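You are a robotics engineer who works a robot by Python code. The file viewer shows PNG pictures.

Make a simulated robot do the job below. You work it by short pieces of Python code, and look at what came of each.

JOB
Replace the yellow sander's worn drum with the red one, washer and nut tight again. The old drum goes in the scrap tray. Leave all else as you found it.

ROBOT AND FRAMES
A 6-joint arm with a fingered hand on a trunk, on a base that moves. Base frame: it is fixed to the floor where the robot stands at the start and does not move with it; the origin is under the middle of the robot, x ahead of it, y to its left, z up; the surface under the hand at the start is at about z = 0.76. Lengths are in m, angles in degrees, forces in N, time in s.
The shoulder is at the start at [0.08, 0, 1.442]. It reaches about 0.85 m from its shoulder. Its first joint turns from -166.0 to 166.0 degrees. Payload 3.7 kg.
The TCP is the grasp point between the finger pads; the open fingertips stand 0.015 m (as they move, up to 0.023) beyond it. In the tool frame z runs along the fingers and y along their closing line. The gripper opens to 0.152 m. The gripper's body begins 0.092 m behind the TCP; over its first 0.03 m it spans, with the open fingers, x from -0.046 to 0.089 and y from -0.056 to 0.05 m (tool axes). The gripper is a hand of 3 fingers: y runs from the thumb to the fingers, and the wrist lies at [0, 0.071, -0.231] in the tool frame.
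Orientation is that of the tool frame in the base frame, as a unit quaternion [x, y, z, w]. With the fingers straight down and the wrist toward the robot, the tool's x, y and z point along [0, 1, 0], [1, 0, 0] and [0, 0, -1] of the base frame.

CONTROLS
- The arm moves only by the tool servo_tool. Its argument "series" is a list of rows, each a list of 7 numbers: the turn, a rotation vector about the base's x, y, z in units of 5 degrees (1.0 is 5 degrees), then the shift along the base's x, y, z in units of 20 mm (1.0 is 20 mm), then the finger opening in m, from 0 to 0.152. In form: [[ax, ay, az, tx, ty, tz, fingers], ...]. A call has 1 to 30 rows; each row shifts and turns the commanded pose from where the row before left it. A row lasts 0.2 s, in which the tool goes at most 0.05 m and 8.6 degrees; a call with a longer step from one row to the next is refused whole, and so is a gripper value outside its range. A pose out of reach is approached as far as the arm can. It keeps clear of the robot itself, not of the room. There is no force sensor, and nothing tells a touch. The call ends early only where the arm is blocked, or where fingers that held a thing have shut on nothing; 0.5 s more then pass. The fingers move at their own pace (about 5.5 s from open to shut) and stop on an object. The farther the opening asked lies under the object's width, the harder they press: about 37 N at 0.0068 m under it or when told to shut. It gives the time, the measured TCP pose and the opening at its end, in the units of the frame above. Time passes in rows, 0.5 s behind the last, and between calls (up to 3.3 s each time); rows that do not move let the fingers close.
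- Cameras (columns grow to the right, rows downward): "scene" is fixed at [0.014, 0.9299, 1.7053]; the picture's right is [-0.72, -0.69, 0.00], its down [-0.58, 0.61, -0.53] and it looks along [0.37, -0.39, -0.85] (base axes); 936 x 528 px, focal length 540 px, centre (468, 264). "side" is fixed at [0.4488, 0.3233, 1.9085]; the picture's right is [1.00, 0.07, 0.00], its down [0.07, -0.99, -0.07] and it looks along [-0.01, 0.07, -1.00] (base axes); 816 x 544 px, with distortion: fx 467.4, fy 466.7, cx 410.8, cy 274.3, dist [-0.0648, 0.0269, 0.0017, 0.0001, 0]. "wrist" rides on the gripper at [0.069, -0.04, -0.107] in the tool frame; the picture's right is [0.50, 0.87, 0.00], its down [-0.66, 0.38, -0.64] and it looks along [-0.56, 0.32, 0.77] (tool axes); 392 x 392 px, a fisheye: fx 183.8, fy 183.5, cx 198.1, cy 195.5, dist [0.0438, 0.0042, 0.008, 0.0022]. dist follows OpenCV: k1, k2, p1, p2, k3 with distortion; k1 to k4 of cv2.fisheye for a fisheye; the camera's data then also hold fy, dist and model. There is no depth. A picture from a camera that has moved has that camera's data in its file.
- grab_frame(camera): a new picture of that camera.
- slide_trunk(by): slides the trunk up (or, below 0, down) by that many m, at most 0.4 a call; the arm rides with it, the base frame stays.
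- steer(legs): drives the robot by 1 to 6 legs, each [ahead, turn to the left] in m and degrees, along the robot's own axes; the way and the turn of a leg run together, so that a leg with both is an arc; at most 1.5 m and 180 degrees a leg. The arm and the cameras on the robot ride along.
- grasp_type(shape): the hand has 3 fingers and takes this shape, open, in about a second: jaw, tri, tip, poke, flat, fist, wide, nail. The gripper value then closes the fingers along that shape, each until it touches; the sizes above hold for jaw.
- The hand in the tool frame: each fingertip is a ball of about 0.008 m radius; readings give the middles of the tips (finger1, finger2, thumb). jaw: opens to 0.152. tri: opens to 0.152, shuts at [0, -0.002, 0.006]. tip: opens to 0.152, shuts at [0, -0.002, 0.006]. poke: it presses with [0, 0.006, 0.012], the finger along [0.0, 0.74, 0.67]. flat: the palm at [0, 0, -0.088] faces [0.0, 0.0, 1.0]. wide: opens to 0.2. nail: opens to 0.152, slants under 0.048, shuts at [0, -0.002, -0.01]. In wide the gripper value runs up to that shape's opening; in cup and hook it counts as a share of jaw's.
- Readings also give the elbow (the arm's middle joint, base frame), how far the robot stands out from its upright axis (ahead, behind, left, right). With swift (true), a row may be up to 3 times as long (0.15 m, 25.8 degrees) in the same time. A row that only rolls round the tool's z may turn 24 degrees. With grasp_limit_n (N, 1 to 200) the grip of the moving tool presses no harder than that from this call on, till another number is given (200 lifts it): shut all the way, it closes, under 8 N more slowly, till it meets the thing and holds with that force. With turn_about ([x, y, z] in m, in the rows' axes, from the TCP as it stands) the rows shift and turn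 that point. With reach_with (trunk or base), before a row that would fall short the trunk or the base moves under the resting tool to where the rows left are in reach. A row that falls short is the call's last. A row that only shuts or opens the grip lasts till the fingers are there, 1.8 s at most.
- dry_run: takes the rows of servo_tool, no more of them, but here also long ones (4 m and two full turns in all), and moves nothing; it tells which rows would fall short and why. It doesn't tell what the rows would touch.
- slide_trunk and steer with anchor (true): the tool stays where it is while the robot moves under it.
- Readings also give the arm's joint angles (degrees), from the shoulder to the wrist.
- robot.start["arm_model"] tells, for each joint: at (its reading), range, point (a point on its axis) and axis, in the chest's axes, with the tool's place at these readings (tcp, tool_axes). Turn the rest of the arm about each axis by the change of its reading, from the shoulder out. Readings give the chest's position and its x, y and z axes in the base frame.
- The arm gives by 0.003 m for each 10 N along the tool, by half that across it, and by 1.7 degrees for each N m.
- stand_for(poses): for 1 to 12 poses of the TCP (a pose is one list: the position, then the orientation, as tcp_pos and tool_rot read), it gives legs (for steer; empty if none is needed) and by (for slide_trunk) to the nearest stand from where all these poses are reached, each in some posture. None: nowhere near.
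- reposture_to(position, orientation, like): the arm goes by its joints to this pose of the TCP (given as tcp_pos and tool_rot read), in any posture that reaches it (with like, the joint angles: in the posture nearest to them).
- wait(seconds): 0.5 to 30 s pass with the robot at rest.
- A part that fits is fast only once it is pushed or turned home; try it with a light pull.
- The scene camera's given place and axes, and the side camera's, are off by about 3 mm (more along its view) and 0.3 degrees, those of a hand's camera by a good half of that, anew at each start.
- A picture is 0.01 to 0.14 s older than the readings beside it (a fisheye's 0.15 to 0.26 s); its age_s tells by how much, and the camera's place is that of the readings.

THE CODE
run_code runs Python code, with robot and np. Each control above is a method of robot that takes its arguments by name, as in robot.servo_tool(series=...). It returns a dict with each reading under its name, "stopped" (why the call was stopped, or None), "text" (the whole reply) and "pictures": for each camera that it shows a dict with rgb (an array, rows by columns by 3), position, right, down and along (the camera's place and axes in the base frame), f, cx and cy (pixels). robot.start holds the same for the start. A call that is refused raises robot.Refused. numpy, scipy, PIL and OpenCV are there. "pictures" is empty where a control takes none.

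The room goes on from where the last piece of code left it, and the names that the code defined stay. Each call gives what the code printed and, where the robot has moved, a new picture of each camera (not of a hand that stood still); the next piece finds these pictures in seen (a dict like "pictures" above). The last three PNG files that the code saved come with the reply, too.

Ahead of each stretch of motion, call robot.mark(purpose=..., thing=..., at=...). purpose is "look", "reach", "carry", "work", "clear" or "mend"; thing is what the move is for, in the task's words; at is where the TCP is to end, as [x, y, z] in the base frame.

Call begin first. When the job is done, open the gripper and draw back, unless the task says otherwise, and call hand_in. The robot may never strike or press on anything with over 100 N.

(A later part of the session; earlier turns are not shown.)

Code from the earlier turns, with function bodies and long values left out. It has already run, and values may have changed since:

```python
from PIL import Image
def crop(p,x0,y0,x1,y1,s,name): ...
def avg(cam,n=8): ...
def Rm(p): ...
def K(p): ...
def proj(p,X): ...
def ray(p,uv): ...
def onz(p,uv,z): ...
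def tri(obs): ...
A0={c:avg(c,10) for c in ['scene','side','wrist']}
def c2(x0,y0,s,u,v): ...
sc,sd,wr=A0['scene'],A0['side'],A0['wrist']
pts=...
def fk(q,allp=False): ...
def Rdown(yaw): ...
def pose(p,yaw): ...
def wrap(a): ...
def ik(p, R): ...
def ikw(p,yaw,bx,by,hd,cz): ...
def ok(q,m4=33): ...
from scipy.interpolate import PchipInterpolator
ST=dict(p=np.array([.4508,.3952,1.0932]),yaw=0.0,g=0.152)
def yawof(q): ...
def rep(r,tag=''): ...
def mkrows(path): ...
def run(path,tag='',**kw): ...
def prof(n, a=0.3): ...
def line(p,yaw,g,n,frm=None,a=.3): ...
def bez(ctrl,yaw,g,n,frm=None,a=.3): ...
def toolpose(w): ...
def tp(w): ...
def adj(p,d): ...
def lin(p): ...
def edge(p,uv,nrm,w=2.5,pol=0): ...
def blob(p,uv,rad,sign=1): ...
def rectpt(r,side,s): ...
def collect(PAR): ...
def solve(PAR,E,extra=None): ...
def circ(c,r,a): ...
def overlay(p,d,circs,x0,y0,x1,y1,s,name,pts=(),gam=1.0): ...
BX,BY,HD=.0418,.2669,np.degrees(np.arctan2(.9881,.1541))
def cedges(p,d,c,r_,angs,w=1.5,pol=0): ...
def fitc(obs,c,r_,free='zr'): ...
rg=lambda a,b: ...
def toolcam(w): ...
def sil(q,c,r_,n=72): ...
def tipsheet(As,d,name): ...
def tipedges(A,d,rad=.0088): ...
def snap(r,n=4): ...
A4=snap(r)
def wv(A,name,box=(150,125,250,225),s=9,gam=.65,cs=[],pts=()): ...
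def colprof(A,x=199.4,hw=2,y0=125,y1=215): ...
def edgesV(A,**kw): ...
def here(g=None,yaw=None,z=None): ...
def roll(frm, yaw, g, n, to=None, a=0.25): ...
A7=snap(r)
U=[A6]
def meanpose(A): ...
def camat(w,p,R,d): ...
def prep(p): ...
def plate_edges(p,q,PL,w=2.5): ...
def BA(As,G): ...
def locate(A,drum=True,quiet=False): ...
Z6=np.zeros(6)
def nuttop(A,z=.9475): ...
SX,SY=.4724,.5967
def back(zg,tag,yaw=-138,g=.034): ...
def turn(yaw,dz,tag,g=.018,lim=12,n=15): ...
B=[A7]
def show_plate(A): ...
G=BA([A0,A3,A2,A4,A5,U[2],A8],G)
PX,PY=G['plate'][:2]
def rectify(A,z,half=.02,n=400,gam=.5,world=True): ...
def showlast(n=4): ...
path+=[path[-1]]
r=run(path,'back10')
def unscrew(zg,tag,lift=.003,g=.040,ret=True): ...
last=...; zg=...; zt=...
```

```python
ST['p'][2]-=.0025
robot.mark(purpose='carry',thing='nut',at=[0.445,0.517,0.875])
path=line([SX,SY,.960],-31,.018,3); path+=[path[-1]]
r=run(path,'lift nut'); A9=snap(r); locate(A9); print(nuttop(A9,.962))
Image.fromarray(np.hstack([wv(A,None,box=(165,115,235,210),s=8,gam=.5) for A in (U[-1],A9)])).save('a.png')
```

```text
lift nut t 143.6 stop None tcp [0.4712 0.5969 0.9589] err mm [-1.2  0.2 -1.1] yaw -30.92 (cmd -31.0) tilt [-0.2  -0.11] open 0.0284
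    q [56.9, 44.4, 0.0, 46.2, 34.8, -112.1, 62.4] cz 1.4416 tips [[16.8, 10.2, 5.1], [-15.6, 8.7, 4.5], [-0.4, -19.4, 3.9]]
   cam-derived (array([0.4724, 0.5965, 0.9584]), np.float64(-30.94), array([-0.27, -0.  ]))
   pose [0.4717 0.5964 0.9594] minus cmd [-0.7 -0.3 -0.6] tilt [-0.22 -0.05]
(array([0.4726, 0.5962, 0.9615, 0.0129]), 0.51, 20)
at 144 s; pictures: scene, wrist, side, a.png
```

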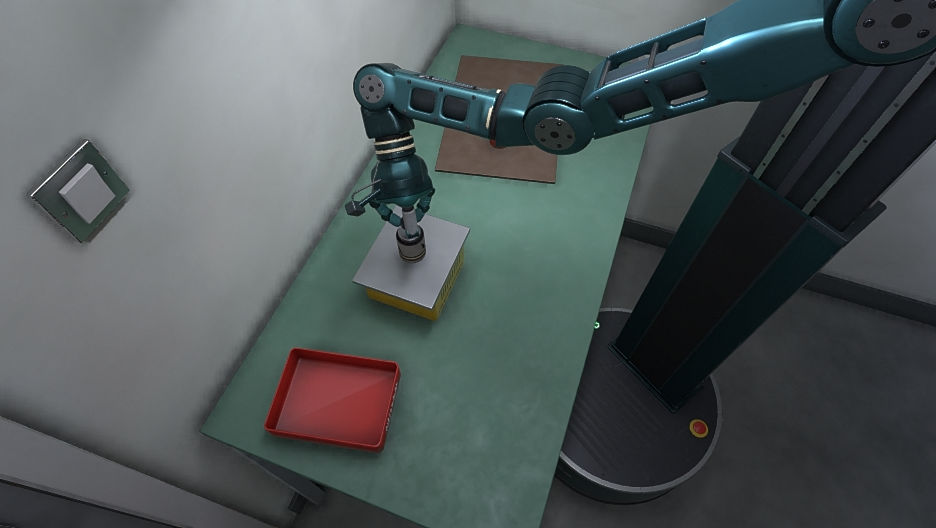

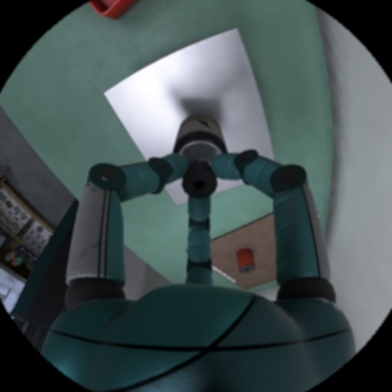

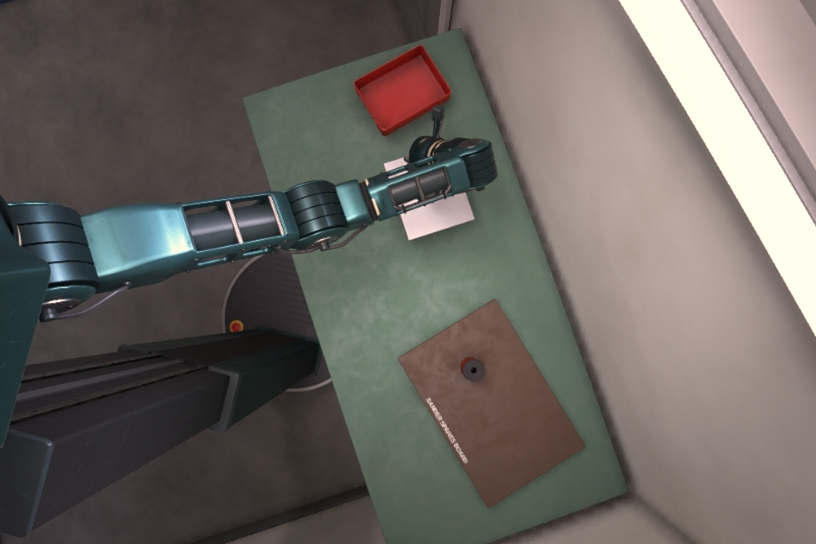

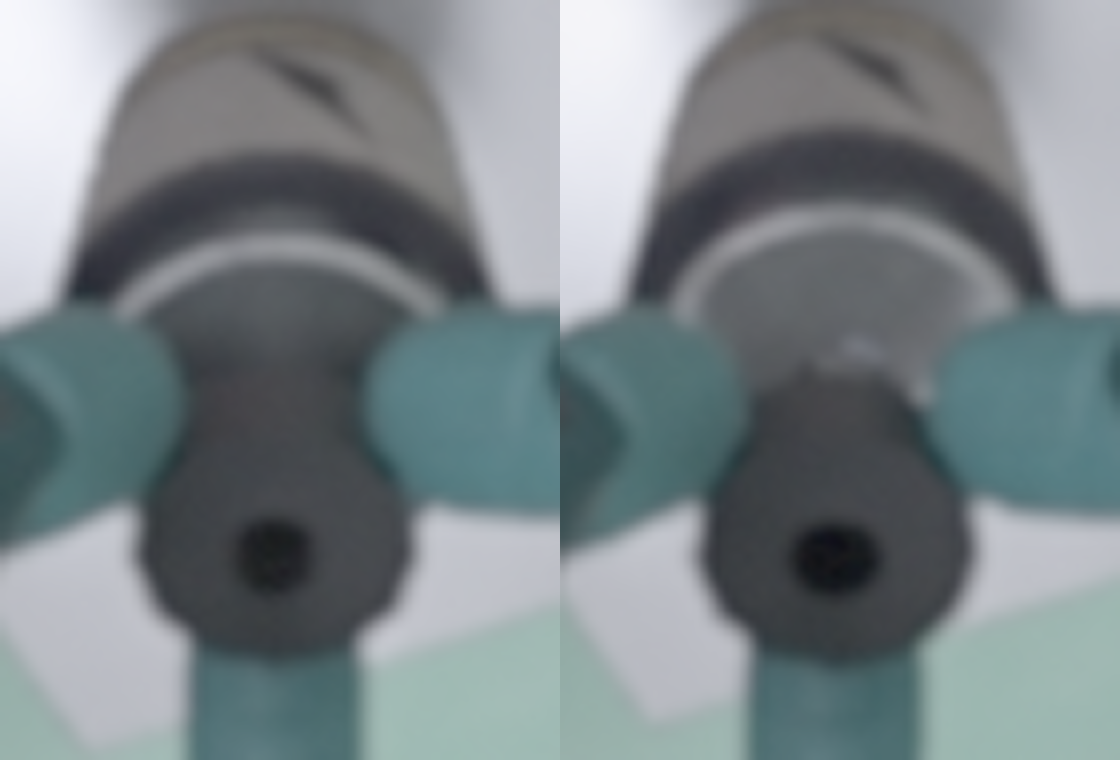

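```python
CZ=1.4416
def chk(path,cz=None):
    qs=[ikw(w[:3],w[3],BX,BY,HD,CZ if cz is None else cz) for w in path]
    if any(q is None for q in qs): print('OUT OF REACH',[i for i,q in enumerate(qs) if q is None]); return
    qs=np.array(qs); P=np.array([(*ST['p'],ST['yaw'],0)]+list(path))
    print('qmin',qs.min(0).round(0),'qmax',qs.max(0).round(0),'max step',np.linalg.norm(np.diff(P[:,:3],axis=0),axis=1).max().round(4),abs(np.diff(P[:,3])).max().round(1),'dq',abs(np.diff(qs,axis=0)).max().round(1))
NUT=np.array([.392,.354]); WAS=np.array([.325,.435])
def spline(pts,ns,g):
    # pts: waypoints (x,y,z,yaw) reached at row numbers ns; starts and ends at rest
    from scipy.interpolate import CubicHermiteSpline
    Pn=np.array([(*ST['p'],ST['yaw'])]+[tuple(p) for p in pts],float); t=np.r_[0,ns]
    d=PchipInterpolator(t,Pn).derivative()(t); d[0]=0; d[-1]=0
    f=CubicHermiteSpline(t,Pn,d)
    return [tuple(f(i))+((g(i) if callable(g) else g),) for i in range(1,ns[-1]+1)]
path=spline([(SX,SY,.978,-40),(.455,.545,.988,-62),(.405,.39,.91,-95),(*NUT,.83,-104),(*NUT,.790,-105)],[4,8,13,17,21],.018)
chk(path); print(np.array(path).round(3))
print(robot.dry_run(series=mkrows(path))['text'])
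chk([(*WAS,z,-105,0) for z in (.775,.85,.9)])
print('board fit')
prep(sc);prep(sd)
for nm in ('b1','b2','b3','t1','t2','tr1','tr2','tr3','tr4'):
    o=[((camat(p,*A0['pose'],G['wrist']) if p is wr else adj(p,G['scene' if p is sc else 'side'])),uv) for p,uv in pts[nm]]
    print(nm,*[np.round(x,4) for x in tri(o)[:1]])
```

```text
qmin [  57.    5.    0.   48.   35. -113.   64.] qmax [ 92.  44.   0.  97.  43. -78. 103.] max step 0.0444 7.6 dq 7.1
[[   0.472    0.597    0.962  -31.807    0.018]
 [   0.472    0.597    0.967  -33.903    0.018]
 [   0.472    0.597    0.973  -36.797    0.018]
 [   0.472    0.597    0.978  -40.       0.018]
 [   0.471    0.592    0.981  -44.113    0.018]
 [   0.467    0.58     0.985  -49.607    0.018]
 [   0.461    0.563    0.987  -55.798    0.018]
 [   0.455    0.545    0.988  -62.       0.018]
 [   0.447    0.52     0.983  -68.732    0.018]
 [   0.435    0.484    0.969  -76.339    0.018]
 [   0.423    0.446    0.95   -83.881    0.018]
 [   0.412    0.412    0.929  -90.415    0.018]
 [   0.405    0.39     0.91   -95.       0.018]
 [   0.4      0.377    0.89   -98.176    0.018]
 [   0.396    0.365    0.868 -100.923    0.018]
 [   0.393    0.357    0.847 -102.959    0.018]
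 [   0.392    0.354    0.83  -104.       0.018]
 [   0.392    0.354    0.816 -104.409    0.018]
 [   0.392    0.354    0.803 -104.725    0.018]
 [   0.392    0.354    0.794 -104.928    0.018]
 [   0.392    0.354    0.79  -105.       0.018]]
every row is in reach
fingertips at the last pose, as now bent (base frame): [[0.405, 0.341, 0.784], [0.374, 0.349, 0.784], [0.397, 0.372, 0.785]]
qmin [ 76.  -8.   0.  82.  37. -89.  97.] qmax [ 76.  -5.   0. 112.  41. -67. 114.] max step 0.2865 74.0 dq 19.4
board fit
b1 [0.6553 0.3642 0.7619]
b2 [0.4284 0.2029 0.7638]
b3 [ 0.6706 -0.1385  0.7664]
t1 [0.5299 1.067  0.7555]
t2 [ 1.0152 -0.0884  0.7471]
tr1 [0.5121 0.865  0.8016]
tr2 [0.3579 0.7505 0.7901]
tr3 [0.2726 0.8718 0.7963]
tr4 [0.4293 0.9834 0.8021]
at 144 s; pictures: scene, wrist, side
```

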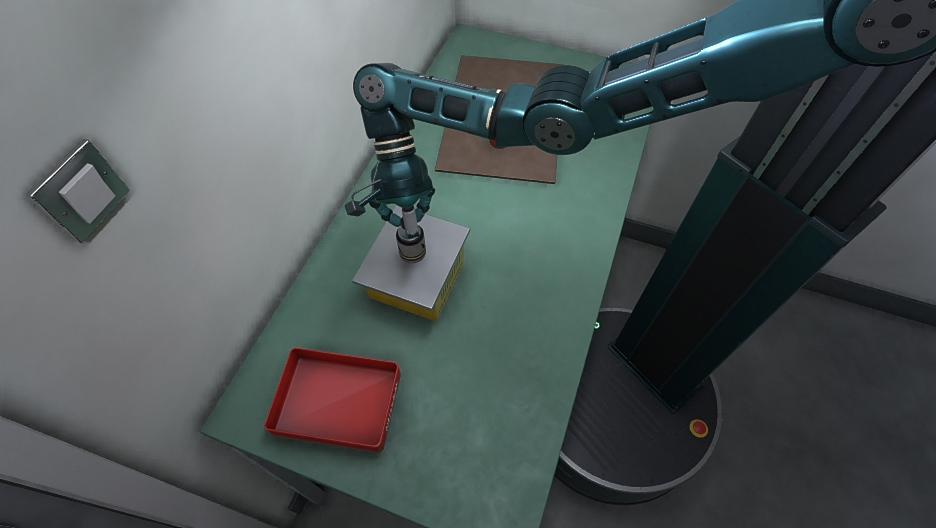

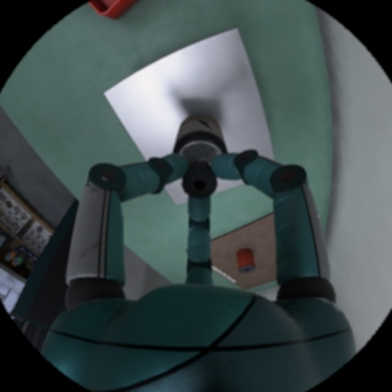

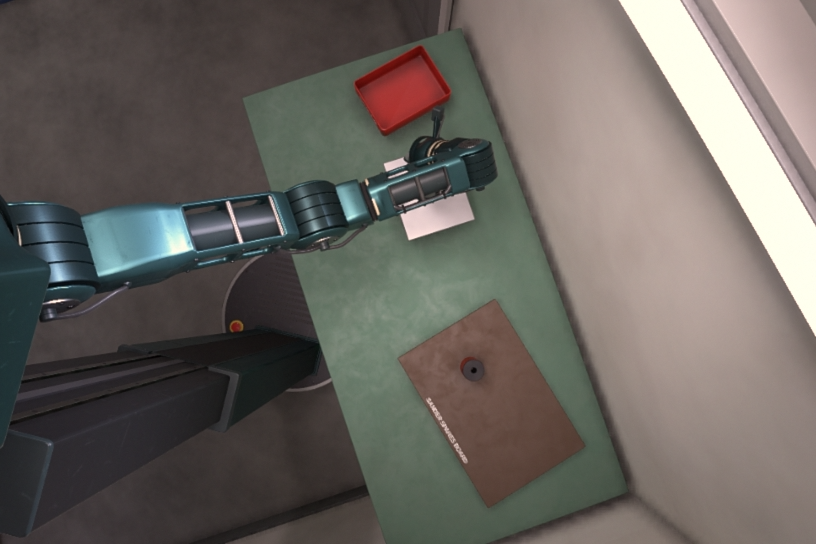

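```python
robot.mark(purpose='carry',thing='nut',at=[float(NUT[0]),float(NUT[1]),0.775])
path=spline([(SX,SY,.978,-40),(.455,.545,.988,-62),(.405,.39,.91,-95),(*NUT,.83,-104),(*NUT,.783,-105)],[4,8,13,17,22],.018); path+=[path[-1]]
r=run(path,'nut over bench'); A10=snap(r,6); A10['side']=avg('side',6); locate(A10,drum=False)
wv(A10,'a.png',box=(140,115,260,225),s=8,gam=.6)
u=proj(adj(sc,G['scene']),[*NUT,.77])[0].astype(int); print(u)
overlay(A10['scene'],Z6,[],u[0]-40,u[1]-45,u[0]+40,u[1]+25,12,'b.png',gam=.7)
overlay(A10['scene'],Z6,[],385,210,440,270,16,'c.png',gam=.7)
```

```text
nut over bench t 148.7 stop None tcp [0.3924 0.3539 0.7821] err mm [ 0.4 -0.1 -0.9] yaw -105.06 (cmd -105.0) tilt [-0.45  0.06] open 0.0291
    q [91.6, 7.7, 0.0, 68.8, 41.1, -77.1, 85.0] cz 1.4416 tips [[16.8, 10.2, 5.1], [-15.6, 8.7, 4.5], [-0.4, -19.4, 3.9]]
   cam-derived (array([0.3905, 0.3541, 0.7823]), np.float64(-105.1), array([-0.38, -0.04]))
   pose [0.3914 0.354  0.7822] minus cmd [-0.6 -0.  -0.8] tilt [-0.41 -0.01]
[524 228]
at 149 s; pictures: scene, wrist, side, a.png, b.png, c.png
```

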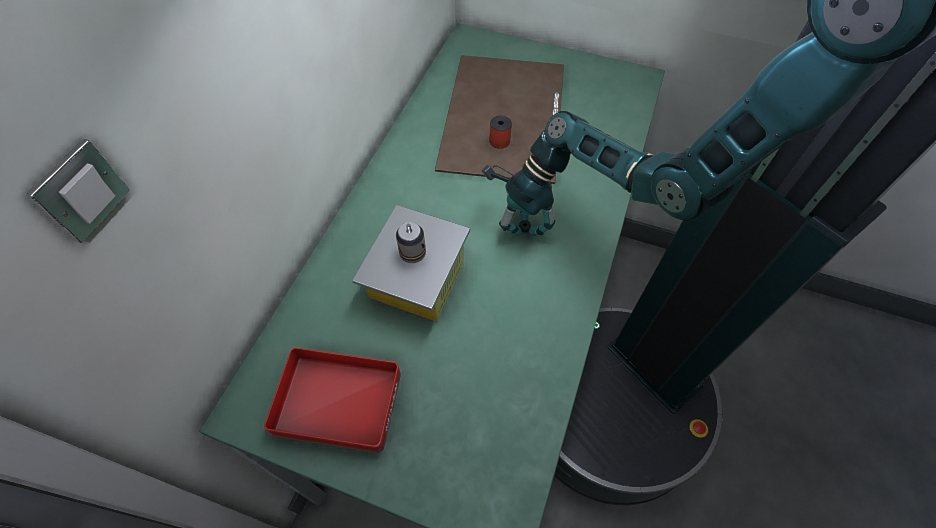

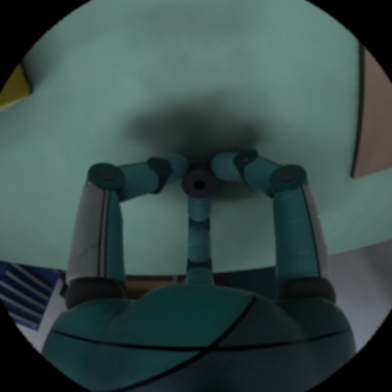

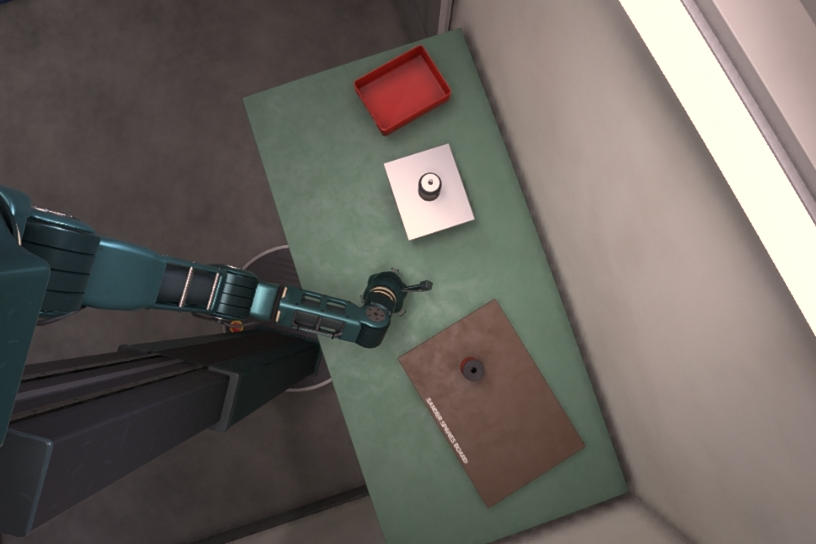

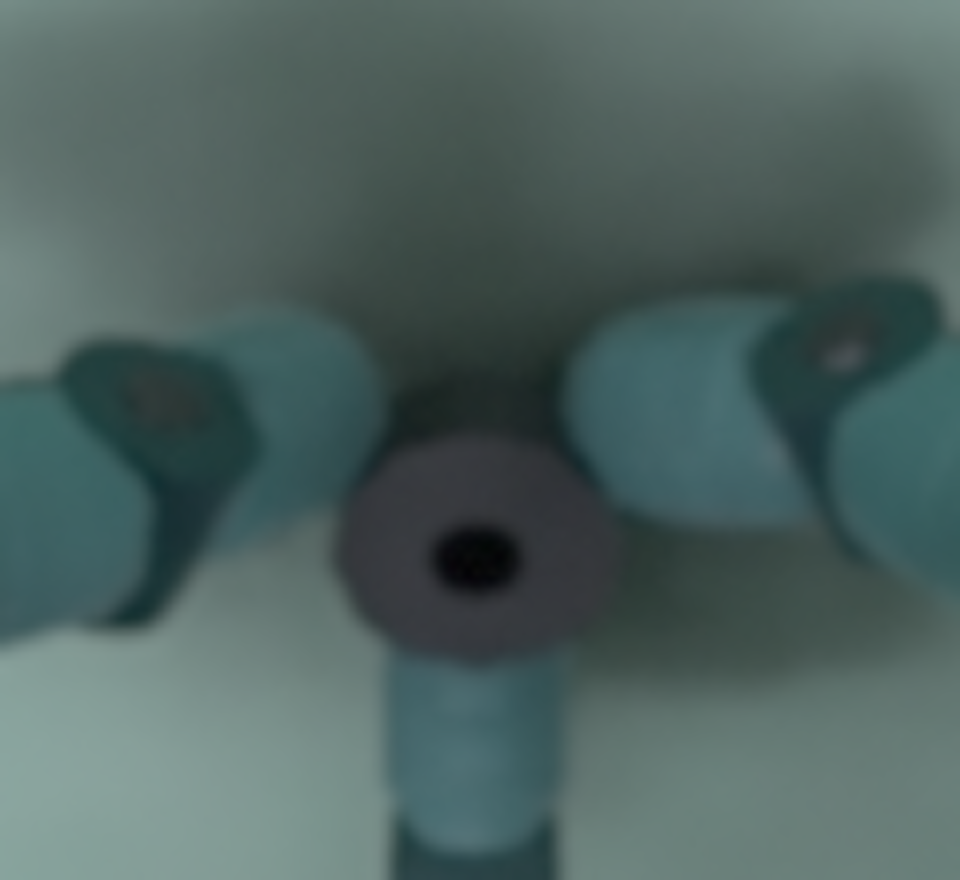

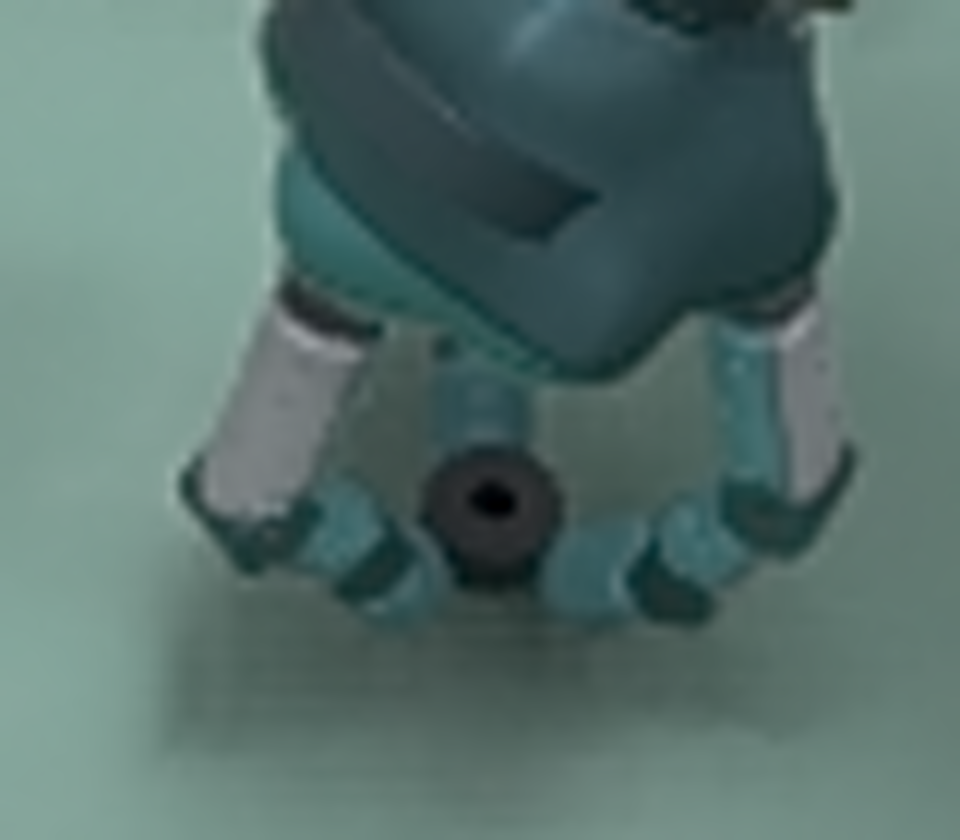

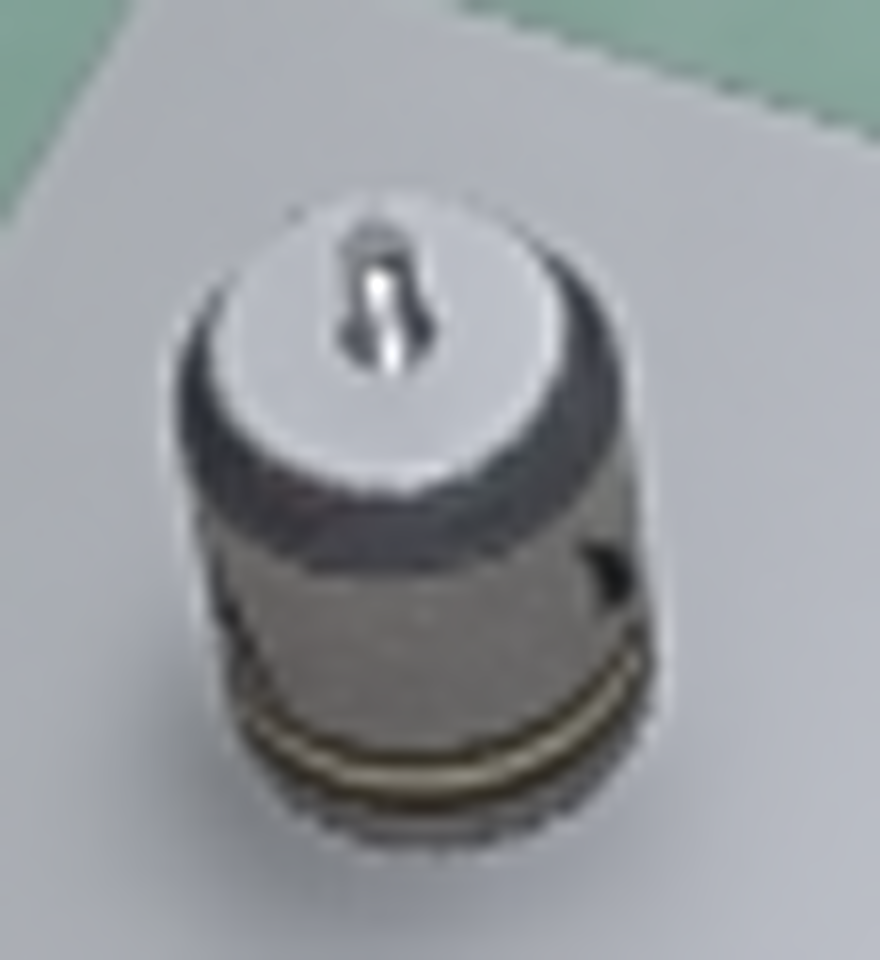

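```python
path=line([*NUT,.774],-105,.018,3); path+=[path[-1]]
r=run(path,'nut down'); A=snap(r,2); locate(A,drum=False)
robot.mark(purpose='clear',thing='nut',at=[float(NUT[0]),float(NUT[1]),0.80])
r=run([here(.042)],'release'); A11=snap(r,6); locate(A11,drum=False)
Image.fromarray(np.hstack([wv(X,None,box=(150,125,250,215),s=7,gam=.55) for X in (A,A11)])).save('a.png')
overlay(A11['scene'],Z6,[],u[0]-40,u[1]-45,u[0]+40,u[1]+25,12,'b.png',gam=.7)
q=adj(A10['scene'],G['scene']); prep(q)
print('washer top far',fitc([cedges(q,Z6,(PX,PY,.931),.02,rg(90,130)+rg(-130,-90),pol=-1),cedges(q,Z6,(PX,PY,.931),.02,rg(160,200),pol=-1)],(PX,PY,.931),.02))
print('washer near',fitc([cedges(q,Z6,(PX,PY,.929),.02,rg(-84,84),pol=-1)],(PX,PY,.929),.02))
print('washer hole',fitc([cedges(q,Z6,(PX,PY,.932),.0055,rg(36,110)+rg(-110,-36),pol=1)],(PX,PY,.932),.0055))
print('drum top',fitc([cedges(q,Z6,(PX,PY,.921),.025,rg(-130,130),pol=1)],(PX,PY,.921),.025))
print('drum bot',fitc([cedges(q,Z6,(PX,PY,.863),.025,rg(-80,80),pol=1)],(PX,PY,.863),.025))
```

```text
nut down t 150.0 stop None tcp [0.3913 0.3553 0.7738] err mm [-0.7  1.3 -0.2] yaw -105.06 (cmd -105.0) tilt [-0.58 -0.04] open 0.0295
    q [91.6, 8.4, 0.0, 65.9, 41.4, -75.3, 83.5] cz 1.4417 tips [[16.6, 9.1, 3.9], [-15.6, 8.7, 4.5], [-0.4, -19.4, 3.9]]
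   cam-derived (array([0.3921, 0.3546, 0.7738]), np.float64(-105.05), array([-0.35,  0.11]))
   pose [0.3917 0.3549 0.7738] minus cmd [-0.3  0.9 -0.2] tilt [-0.43  0.06]
release t 152.2 stop None tcp [0.3917 0.3543 0.7766] err mm [-0.3  0.3  2.6] yaw -105.17 (cmd -105.0) tilt [-0.2   0.26] open 0.0431
    q [91.8, 8.4, 0.0, 66.3, 41.6, -75.7, 83.4] cz 1.4422 tips [[26.8, 14.6, 5.4], [-26.0, 15.2, 5.4], [-0.8, -31.6, 7.0]]
   cam-derived (array([0.3922, 0.3545, 0.776 ]), np.float64(-105.0), array([-0.1 ,  0.31]))
   pose [0.3919 0.3544 0.7763] minus cmd [-0.1  0.4  2.3] tilt [-0.13  0.29]
washer top far (array([0.4726, 0.5962, 0.9321, 0.019 ]), 0.3, 21)
washer near (array([0.4726, 0.5962, 0.9292, 0.0188]), 0.28, 29)
washer hole (array([0.4726, 0.5962, 0.9325, 0.0054]), 0.26, 26)
drum top (array([0.4726, 0.5962, 0.9208, 0.0251]), 0.17, 43)
drum bot (array([0.4726, 0.5962, 0.8636, 0.0245]), 0.15, 27)
at 152 s; pictures: scene, wrist, side, a.png, b.png
```

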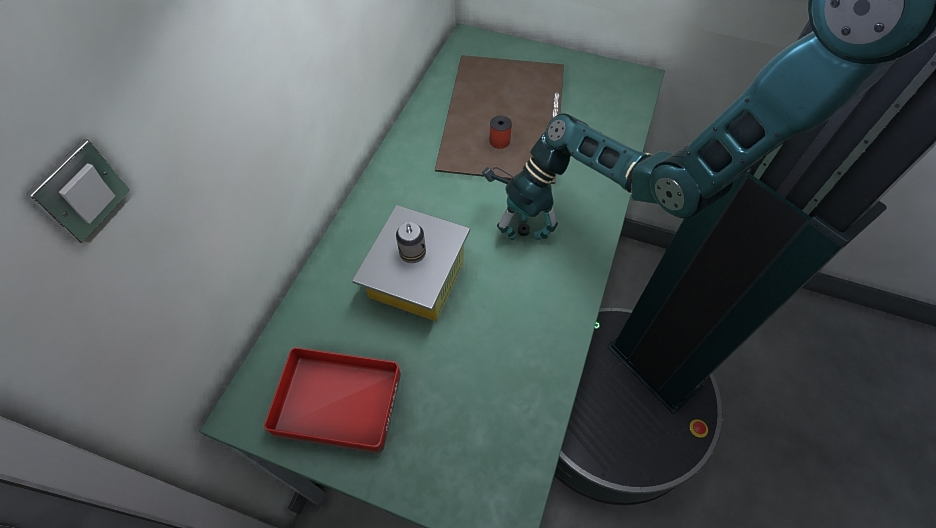

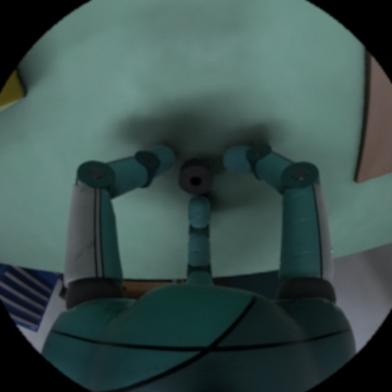

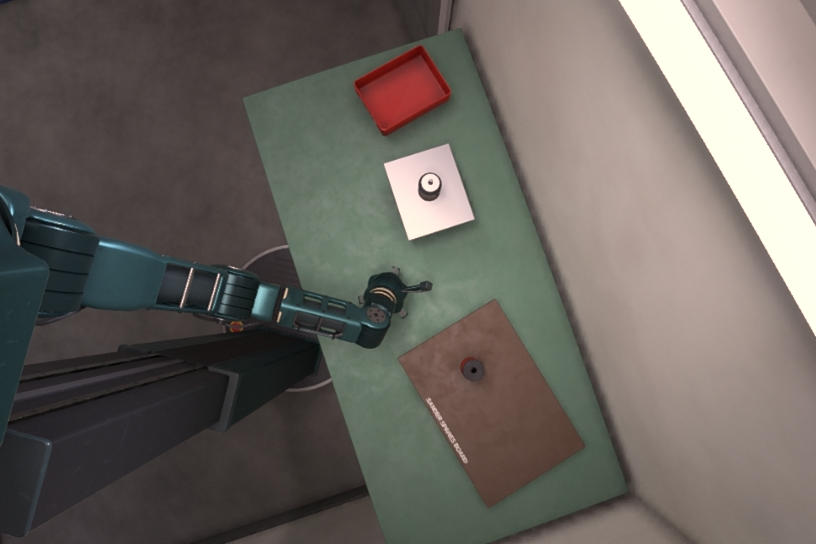

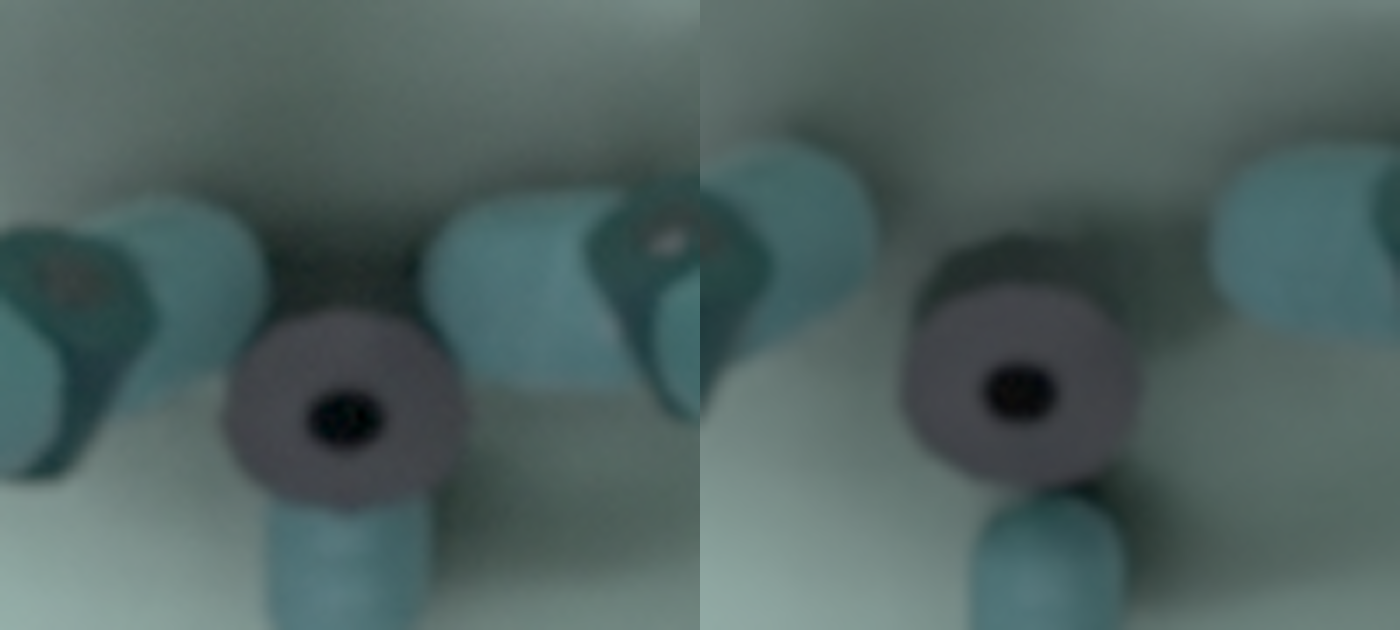

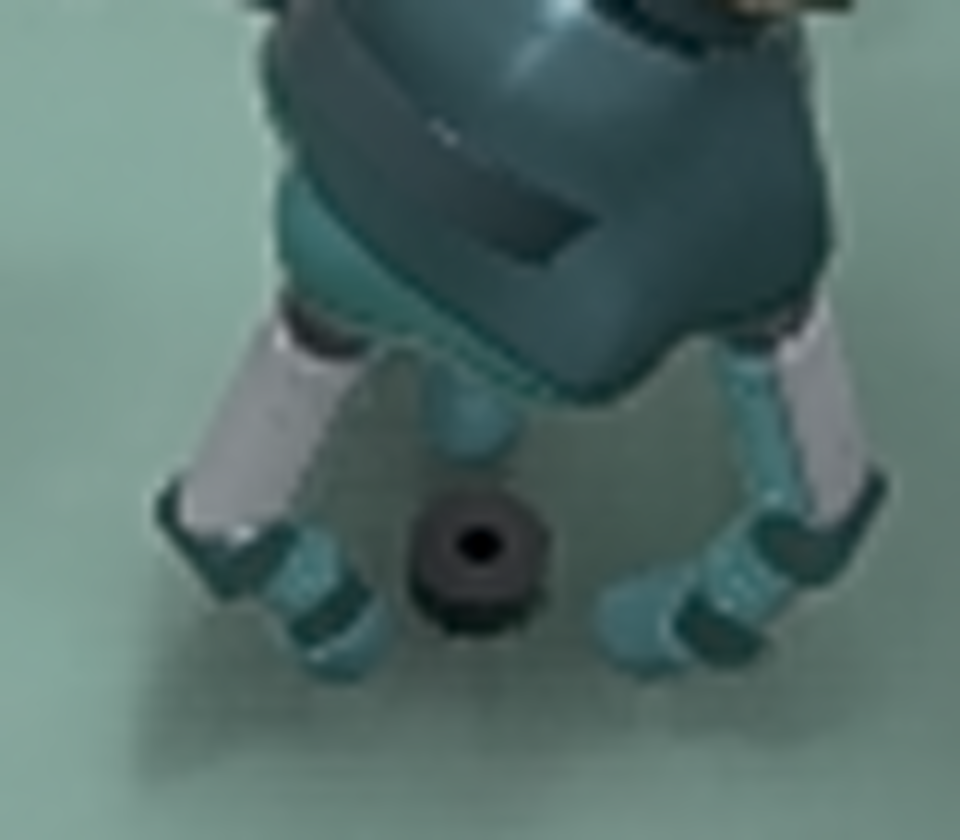

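```python
hw=blob(A11['wrist'],(195.3,180.5),9,-1); hs=blob(A11['scene'],c2(u[0]-40,u[1]-45,12,480,543),3.5,-1)
NUTP,e=tri([(A11['cam'],hw),(adj(sc,G['scene']),hs)]); print(NUTP,e)
print(fitc([cedges(A11['cam'],Z6,NUTP,.0125,rg(90,270),w=2),cedges(A11['cam'],Z6,NUTP,.0125,rg(-48,48),w=2,pol=-1)],NUTP,.0125,'xyr'))
for z in (.921,.923,.925,.927,.929,.931,.9325):
    print(z,[proj(U[4]['cam'],[PX,PY+r_,z])[0,1].round(1) for r_ in (.017,.018,.019,.025)])
robot.mark(purpose='reach',thing='washer',at=[SX,SY,0.936])
path=spline([(*NUT,.80,-105),(.402,.385,.90,-106),(.455,.545,.985,-112),(SX,SY,.975,-117),(SX,SY,.955,-118)],[3,7,12,16,19],lambda i:.042 if i<3 else .056); path+=[path[-1]]
chk(path); print(np.array(path).round(3))
```

```text
[0.39230525 0.35705572 0.77577746] [array([-0.01, -0.  ]), array([ 0., -0.])]
(array([0.3924, 0.357 , 0.7758, 0.0128]), 0.07, 29)
0.921 [np.float64(143.0), np.float64(141.8), np.float64(140.7), np.float64(133.7)]
0.923 [np.float64(144.0), np.float64(142.8), np.float64(141.7), np.float64(134.6)]
0.925 [np.float64(145.0), np.float64(143.9), np.float64(142.7), np.float64(135.6)]
0.927 [np.float64(146.1), np.float64(144.9), np.float64(143.8), np.float64(136.6)]
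0.929 [np.float64(147.2), np.float64(146.0), np.float64(144.8), np.float64(137.6)]
0.931 [np.float64(148.3), np.float64(147.1), np.float64(145.9), np.float64(138.6)]
0.9325 [np.float64(149.2), np.float64(148.0), np.float64(146.8), np.float64(139.4)]
qmin [ 55.   5.   0.  68.  23. -94.  84.] qmax [ 92.  24.   0. 102.  41. -74. 145.] max step 0.0468 1.5 dq 7.8
[[   0.392    0.354    0.778 -105.       0.042]
 [   0.392    0.354    0.788 -105.       0.042]
 [   0.392    0.354    0.8   -105.       0.056]
 [   0.393    0.357    0.819 -105.081    0.056]
 [   0.395    0.363    0.846 -105.298    0.056]
 [   0.398    0.373    0.875 -105.617    0.056]
 [   0.402    0.385    0.9   -106.       0.056]
 [   0.409    0.407    0.922 -106.686    0.056]
 [   0.421    0.441    0.945 -107.815    0.056]
 [   0.434    0.481    0.965 -109.2      0.056]
 [   0.446    0.519    0.979 -110.656    0.056]
 [   0.455    0.545    0.985 -112.       0.056]
 [   0.461    0.563    0.984 -113.375    0.056]
 [   0.467    0.58     0.982 -114.857    0.056]
 [   0.471    0.592    0.979 -116.16     0.056]
 [   0.472    0.597    0.975 -117.       0.056]
 [   0.472    0.597    0.968 -117.487    0.056]
 [   0.472    0.597    0.959 -117.855    0.056]
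 [   0.472    0.597    0.955 -118.       0.056]
 [   0.472    0.597    0.955 -118.       0.056]]
at 152 s; pictures: none, as the robot has not moved
```

```python
r=run(path,'over washer'); A12=snap(r,6); locate(A12)
wv(A12,'a.png',box=(140,105,260,215),s=8,gam=.6,cs=[((PX,PY,.921),.019),((PX,PY,.931),.018),((PX,PY,.931),.0055),((PX,PY,.9493),.004)])
wv(A12,'b.png',box=(165,120,235,195),s=12,gam=.7)
```

```text
over washer t 156.7 stop None tcp [0.4722 0.5968 0.9551] err mm [-0.2  0.1  0.1] yaw -118.24 (cmd -118.0) tilt [-0.22  0.06] open 0.0569
    q [55.1, 23.7, 0.0, 83.1, 23.2, -74.1, 144.6] cz 1.4421 tips [[32.4, 17.5, 6.0], [-31.1, 17.7, 6.4], [0.6, -36.0, 6.1]]
   cam-derived (array([0.4726, 0.5961, 0.9558]), np.float64(-118.34), array([-0.42,  0.11]))
   pose [0.4725 0.5969 0.9549] minus cmd [ 0.1  0.2 -0.1] tilt [-0.3   0.07]
at 157 s; pictures: scene, wrist, side, a.png, b.png
```

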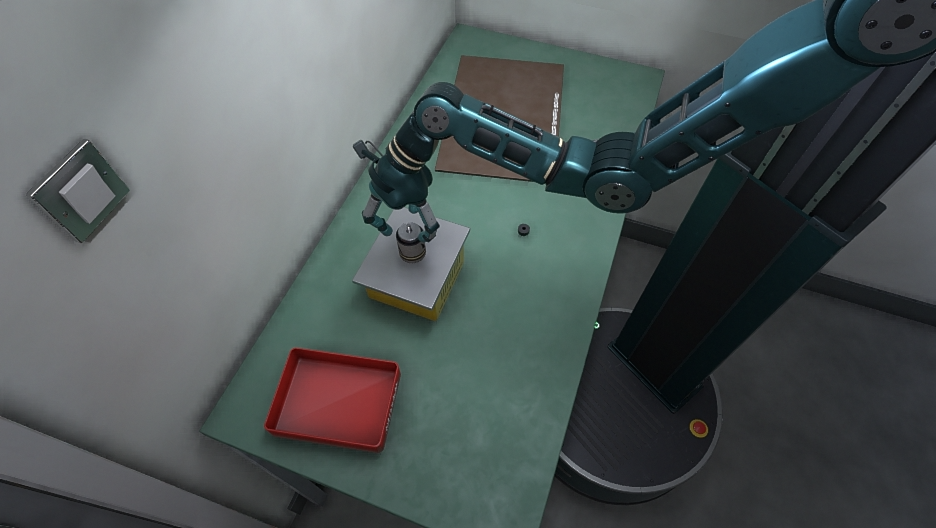

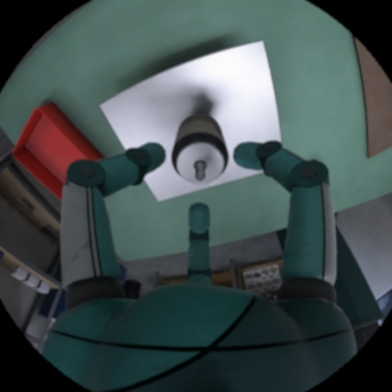

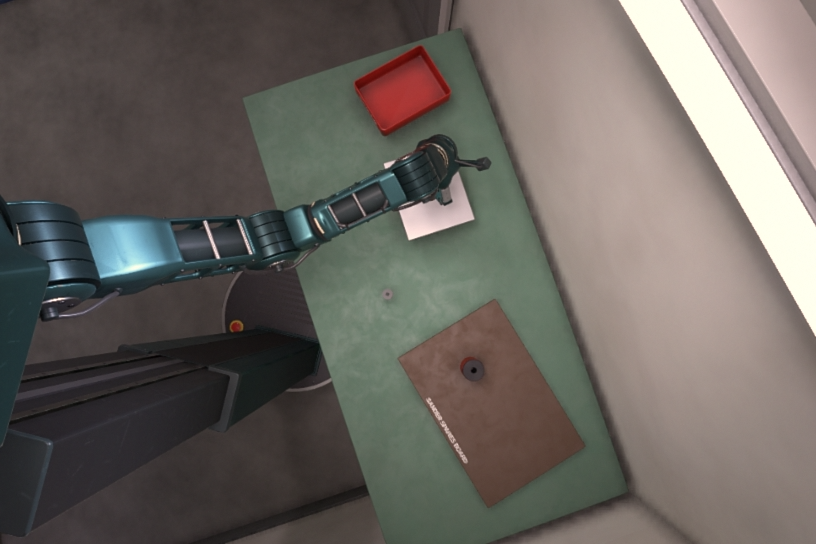

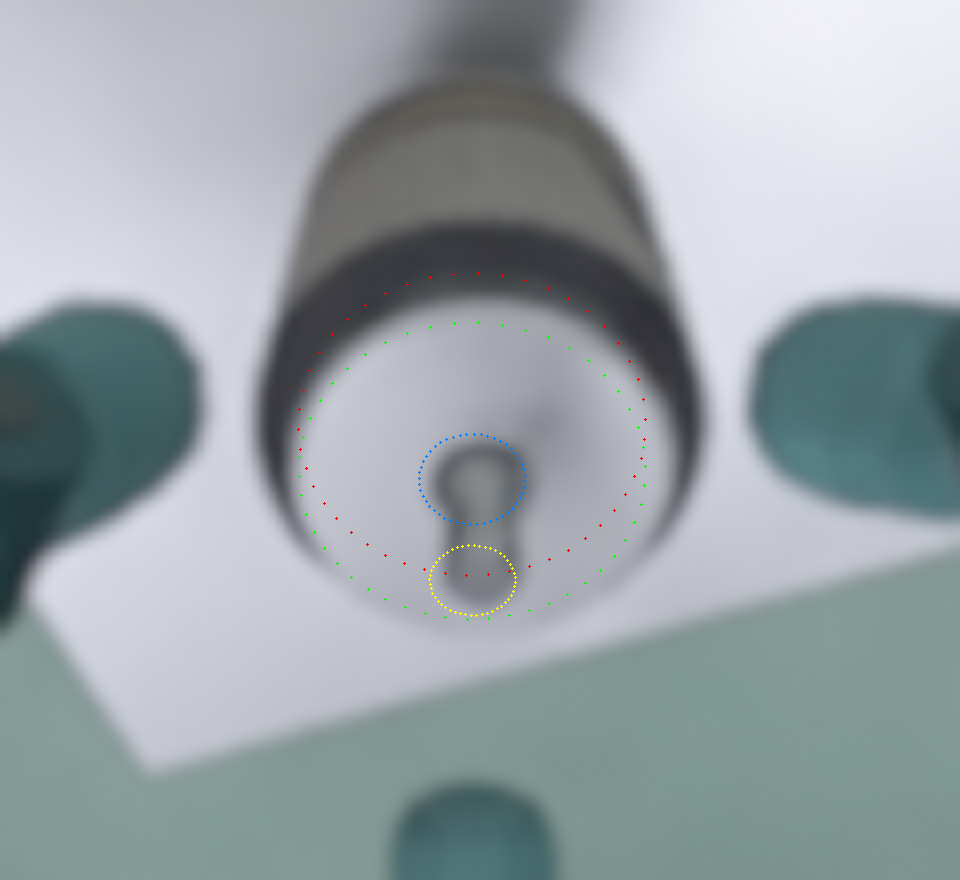

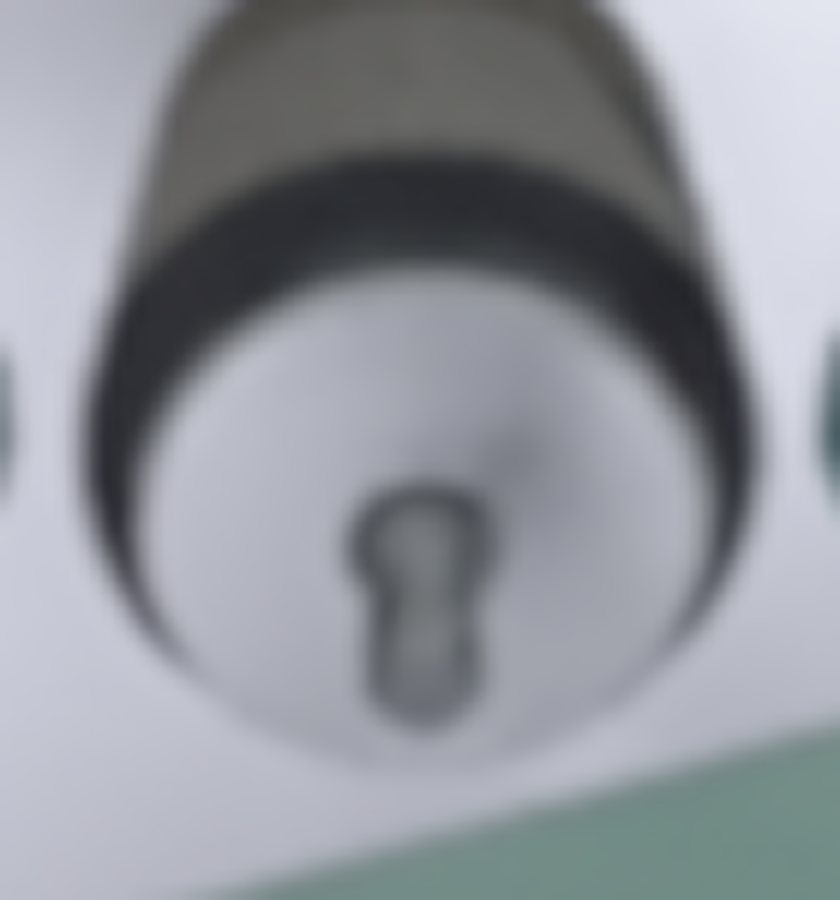

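```python
def wv(A,name,box=(150,125,250,225),s=9,gam=.65,cs=[],pts=()): return overlay(A['cam'],Z6,cs,*box,s,name,pts=pts,gam=gam)
SX,SY=.4724,.5962
path=line([SX,SY,.9352],-118,.056,4); path+=[path[-1],path[-1][:4]+(.030,),path[-1][:4]+(.030,),path[-1][:4]+(.030,)]
r=run(path,'grip washer',grasp_limit_n=8); A13=snap(r,6); locate(A13)
wv(A13,'a.png',box=(130,115,270,235),s=7,gam=.6)
overlay(A13['scene'],Z6,[],365,195,455,270,11,'c.png',gam=.7)
```

```text
grip washer t 159.0 stop None tcp [0.4735 0.5952 0.9363] err mm [ 1.1 -1.   1.1] yaw -118.24 (cmd -118.0) tilt [-0.11  0.03] open 0.0387
    q [55.2, 23.3, 0.0, 79.6, 23.6, -70.5, 142.9] cz 1.4421 tips [[22.2, 12.9, 5.0], [-23.4, 12.9, 4.1], [-0.9, -25.9, 5.8]]
   cam-derived (array([0.4711, 0.5951, 0.9356]), np.float64(-118.31), array([-0.31,  0.08]))
   pose [0.4722 0.5956 0.9356] minus cmd [-0.2 -0.6  0.4] tilt [-0.22  0.04]
at 159 s; pictures: scene, wrist, side, a.png, c.png
```

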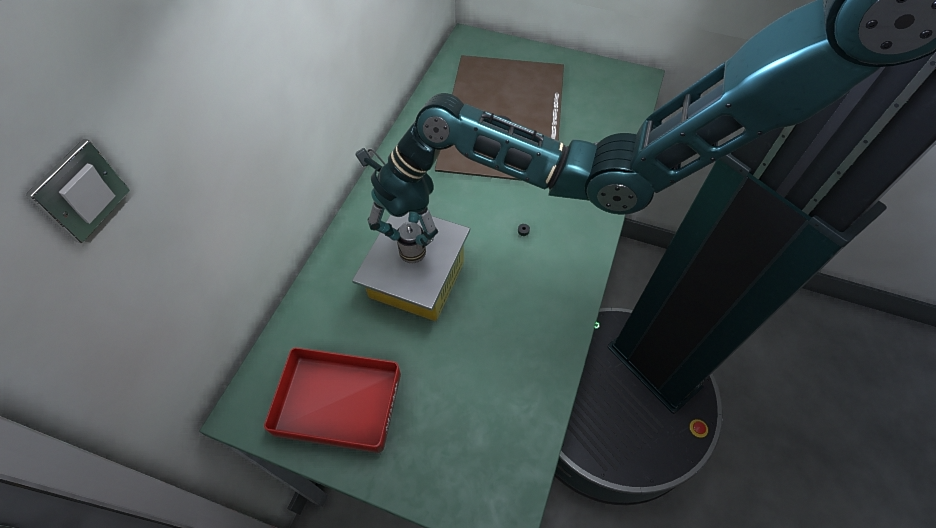

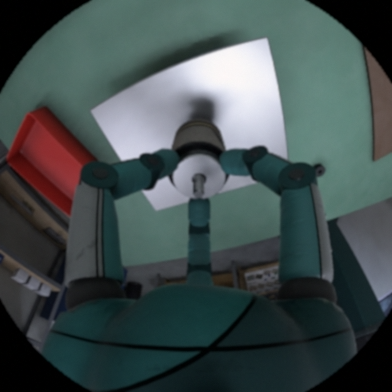

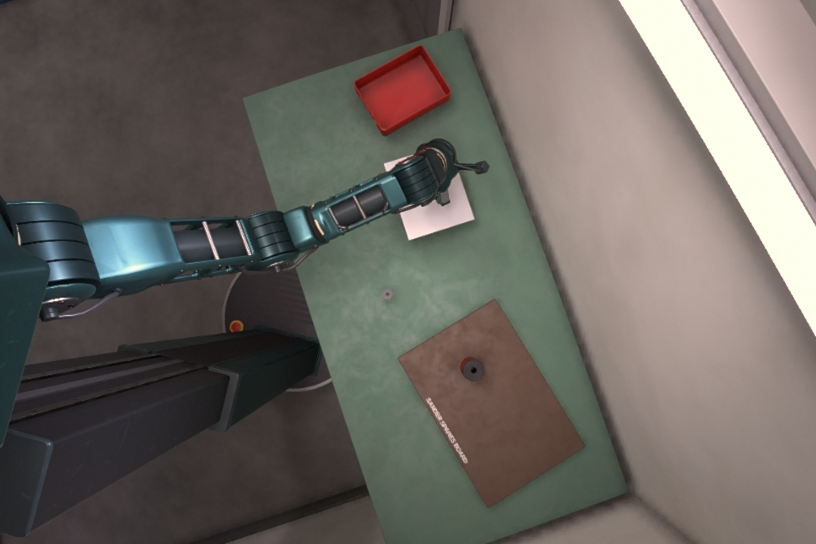

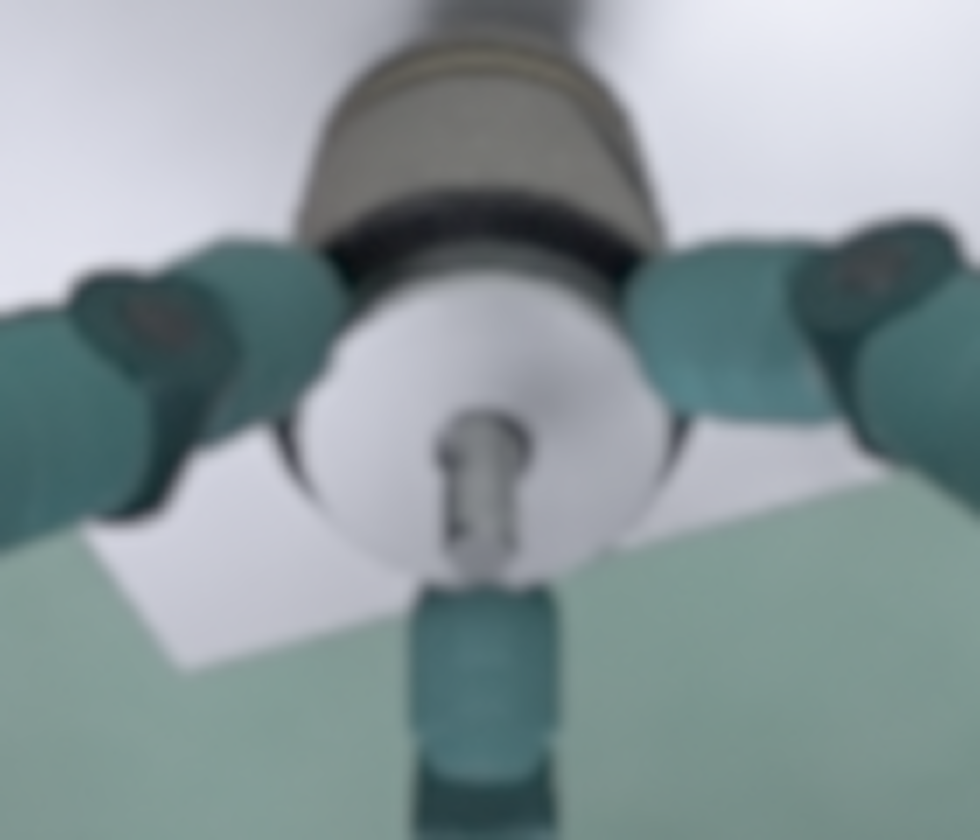

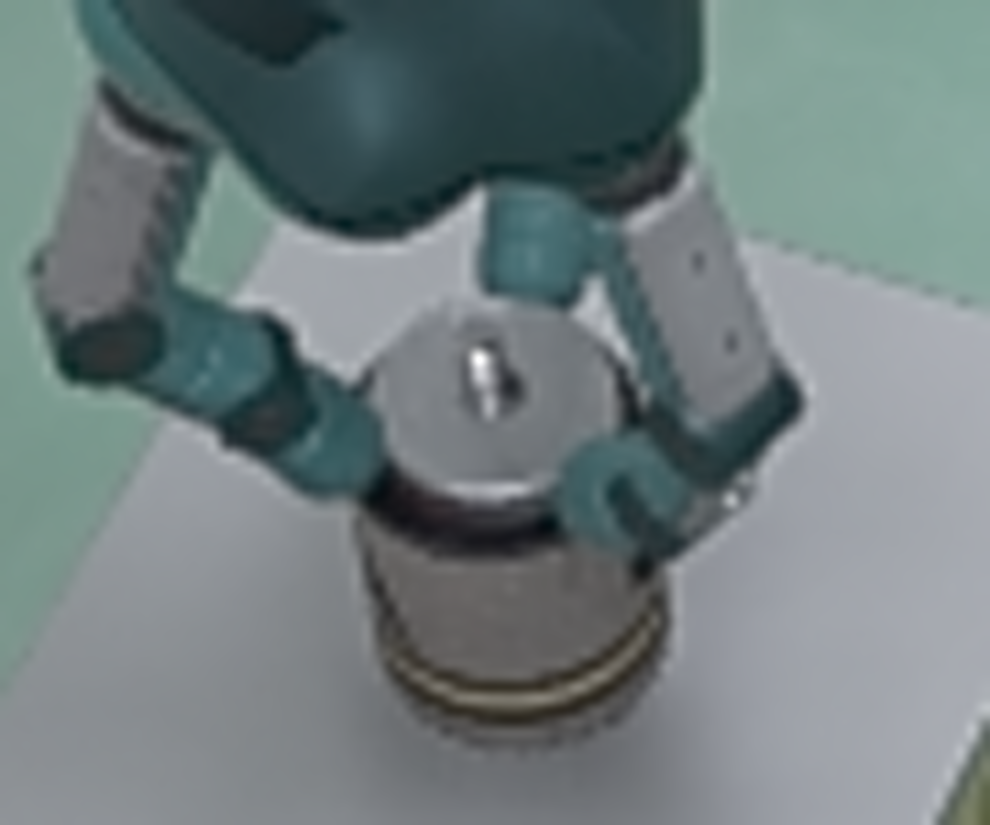

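```python
robot.mark(purpose='carry',thing='washer',at=[float(WAS[0]),float(WAS[1]),0.777])
path=line([SX,SY,.954],-118,.030,4)
r=run(path,'lift washer'); A14=snap(r,4); locate(A14)
Image.fromarray(np.hstack([wv(X,None,box=(150,115,250,215),s=7,gam=.6) for X in (A13,A14)])).save('a.png')
overlay(A14['scene'],Z6,[],365,195,455,270,11,'c.png',gam=.7)
```

```text
lift washer t 160.2 stop None tcp [0.4741 0.5963 0.9531] err mm [ 1.7  0.1 -0.9] yaw -118.24 (cmd -118.0) tilt [-0.22  0.06] open 0.0386
    q [55.2, 23.8, 0.0, 82.8, 23.2, -73.8, 144.4] cz 1.4421 tips [[22.2, 12.9, 5.0], [-21.9, 13.3, 5.2], [-0.9, -25.9, 5.8]]
   cam-derived (array([0.4727, 0.5972, 0.953 ]), np.float64(-118.33), array([-0.34,  0.09]))
   pose [0.4728 0.5961 0.9524] minus cmd [ 0.4 -0.1 -1.6] tilt [-0.34  0.06]
at 160 s; pictures: scene, wrist, side, a.png, c.png
```

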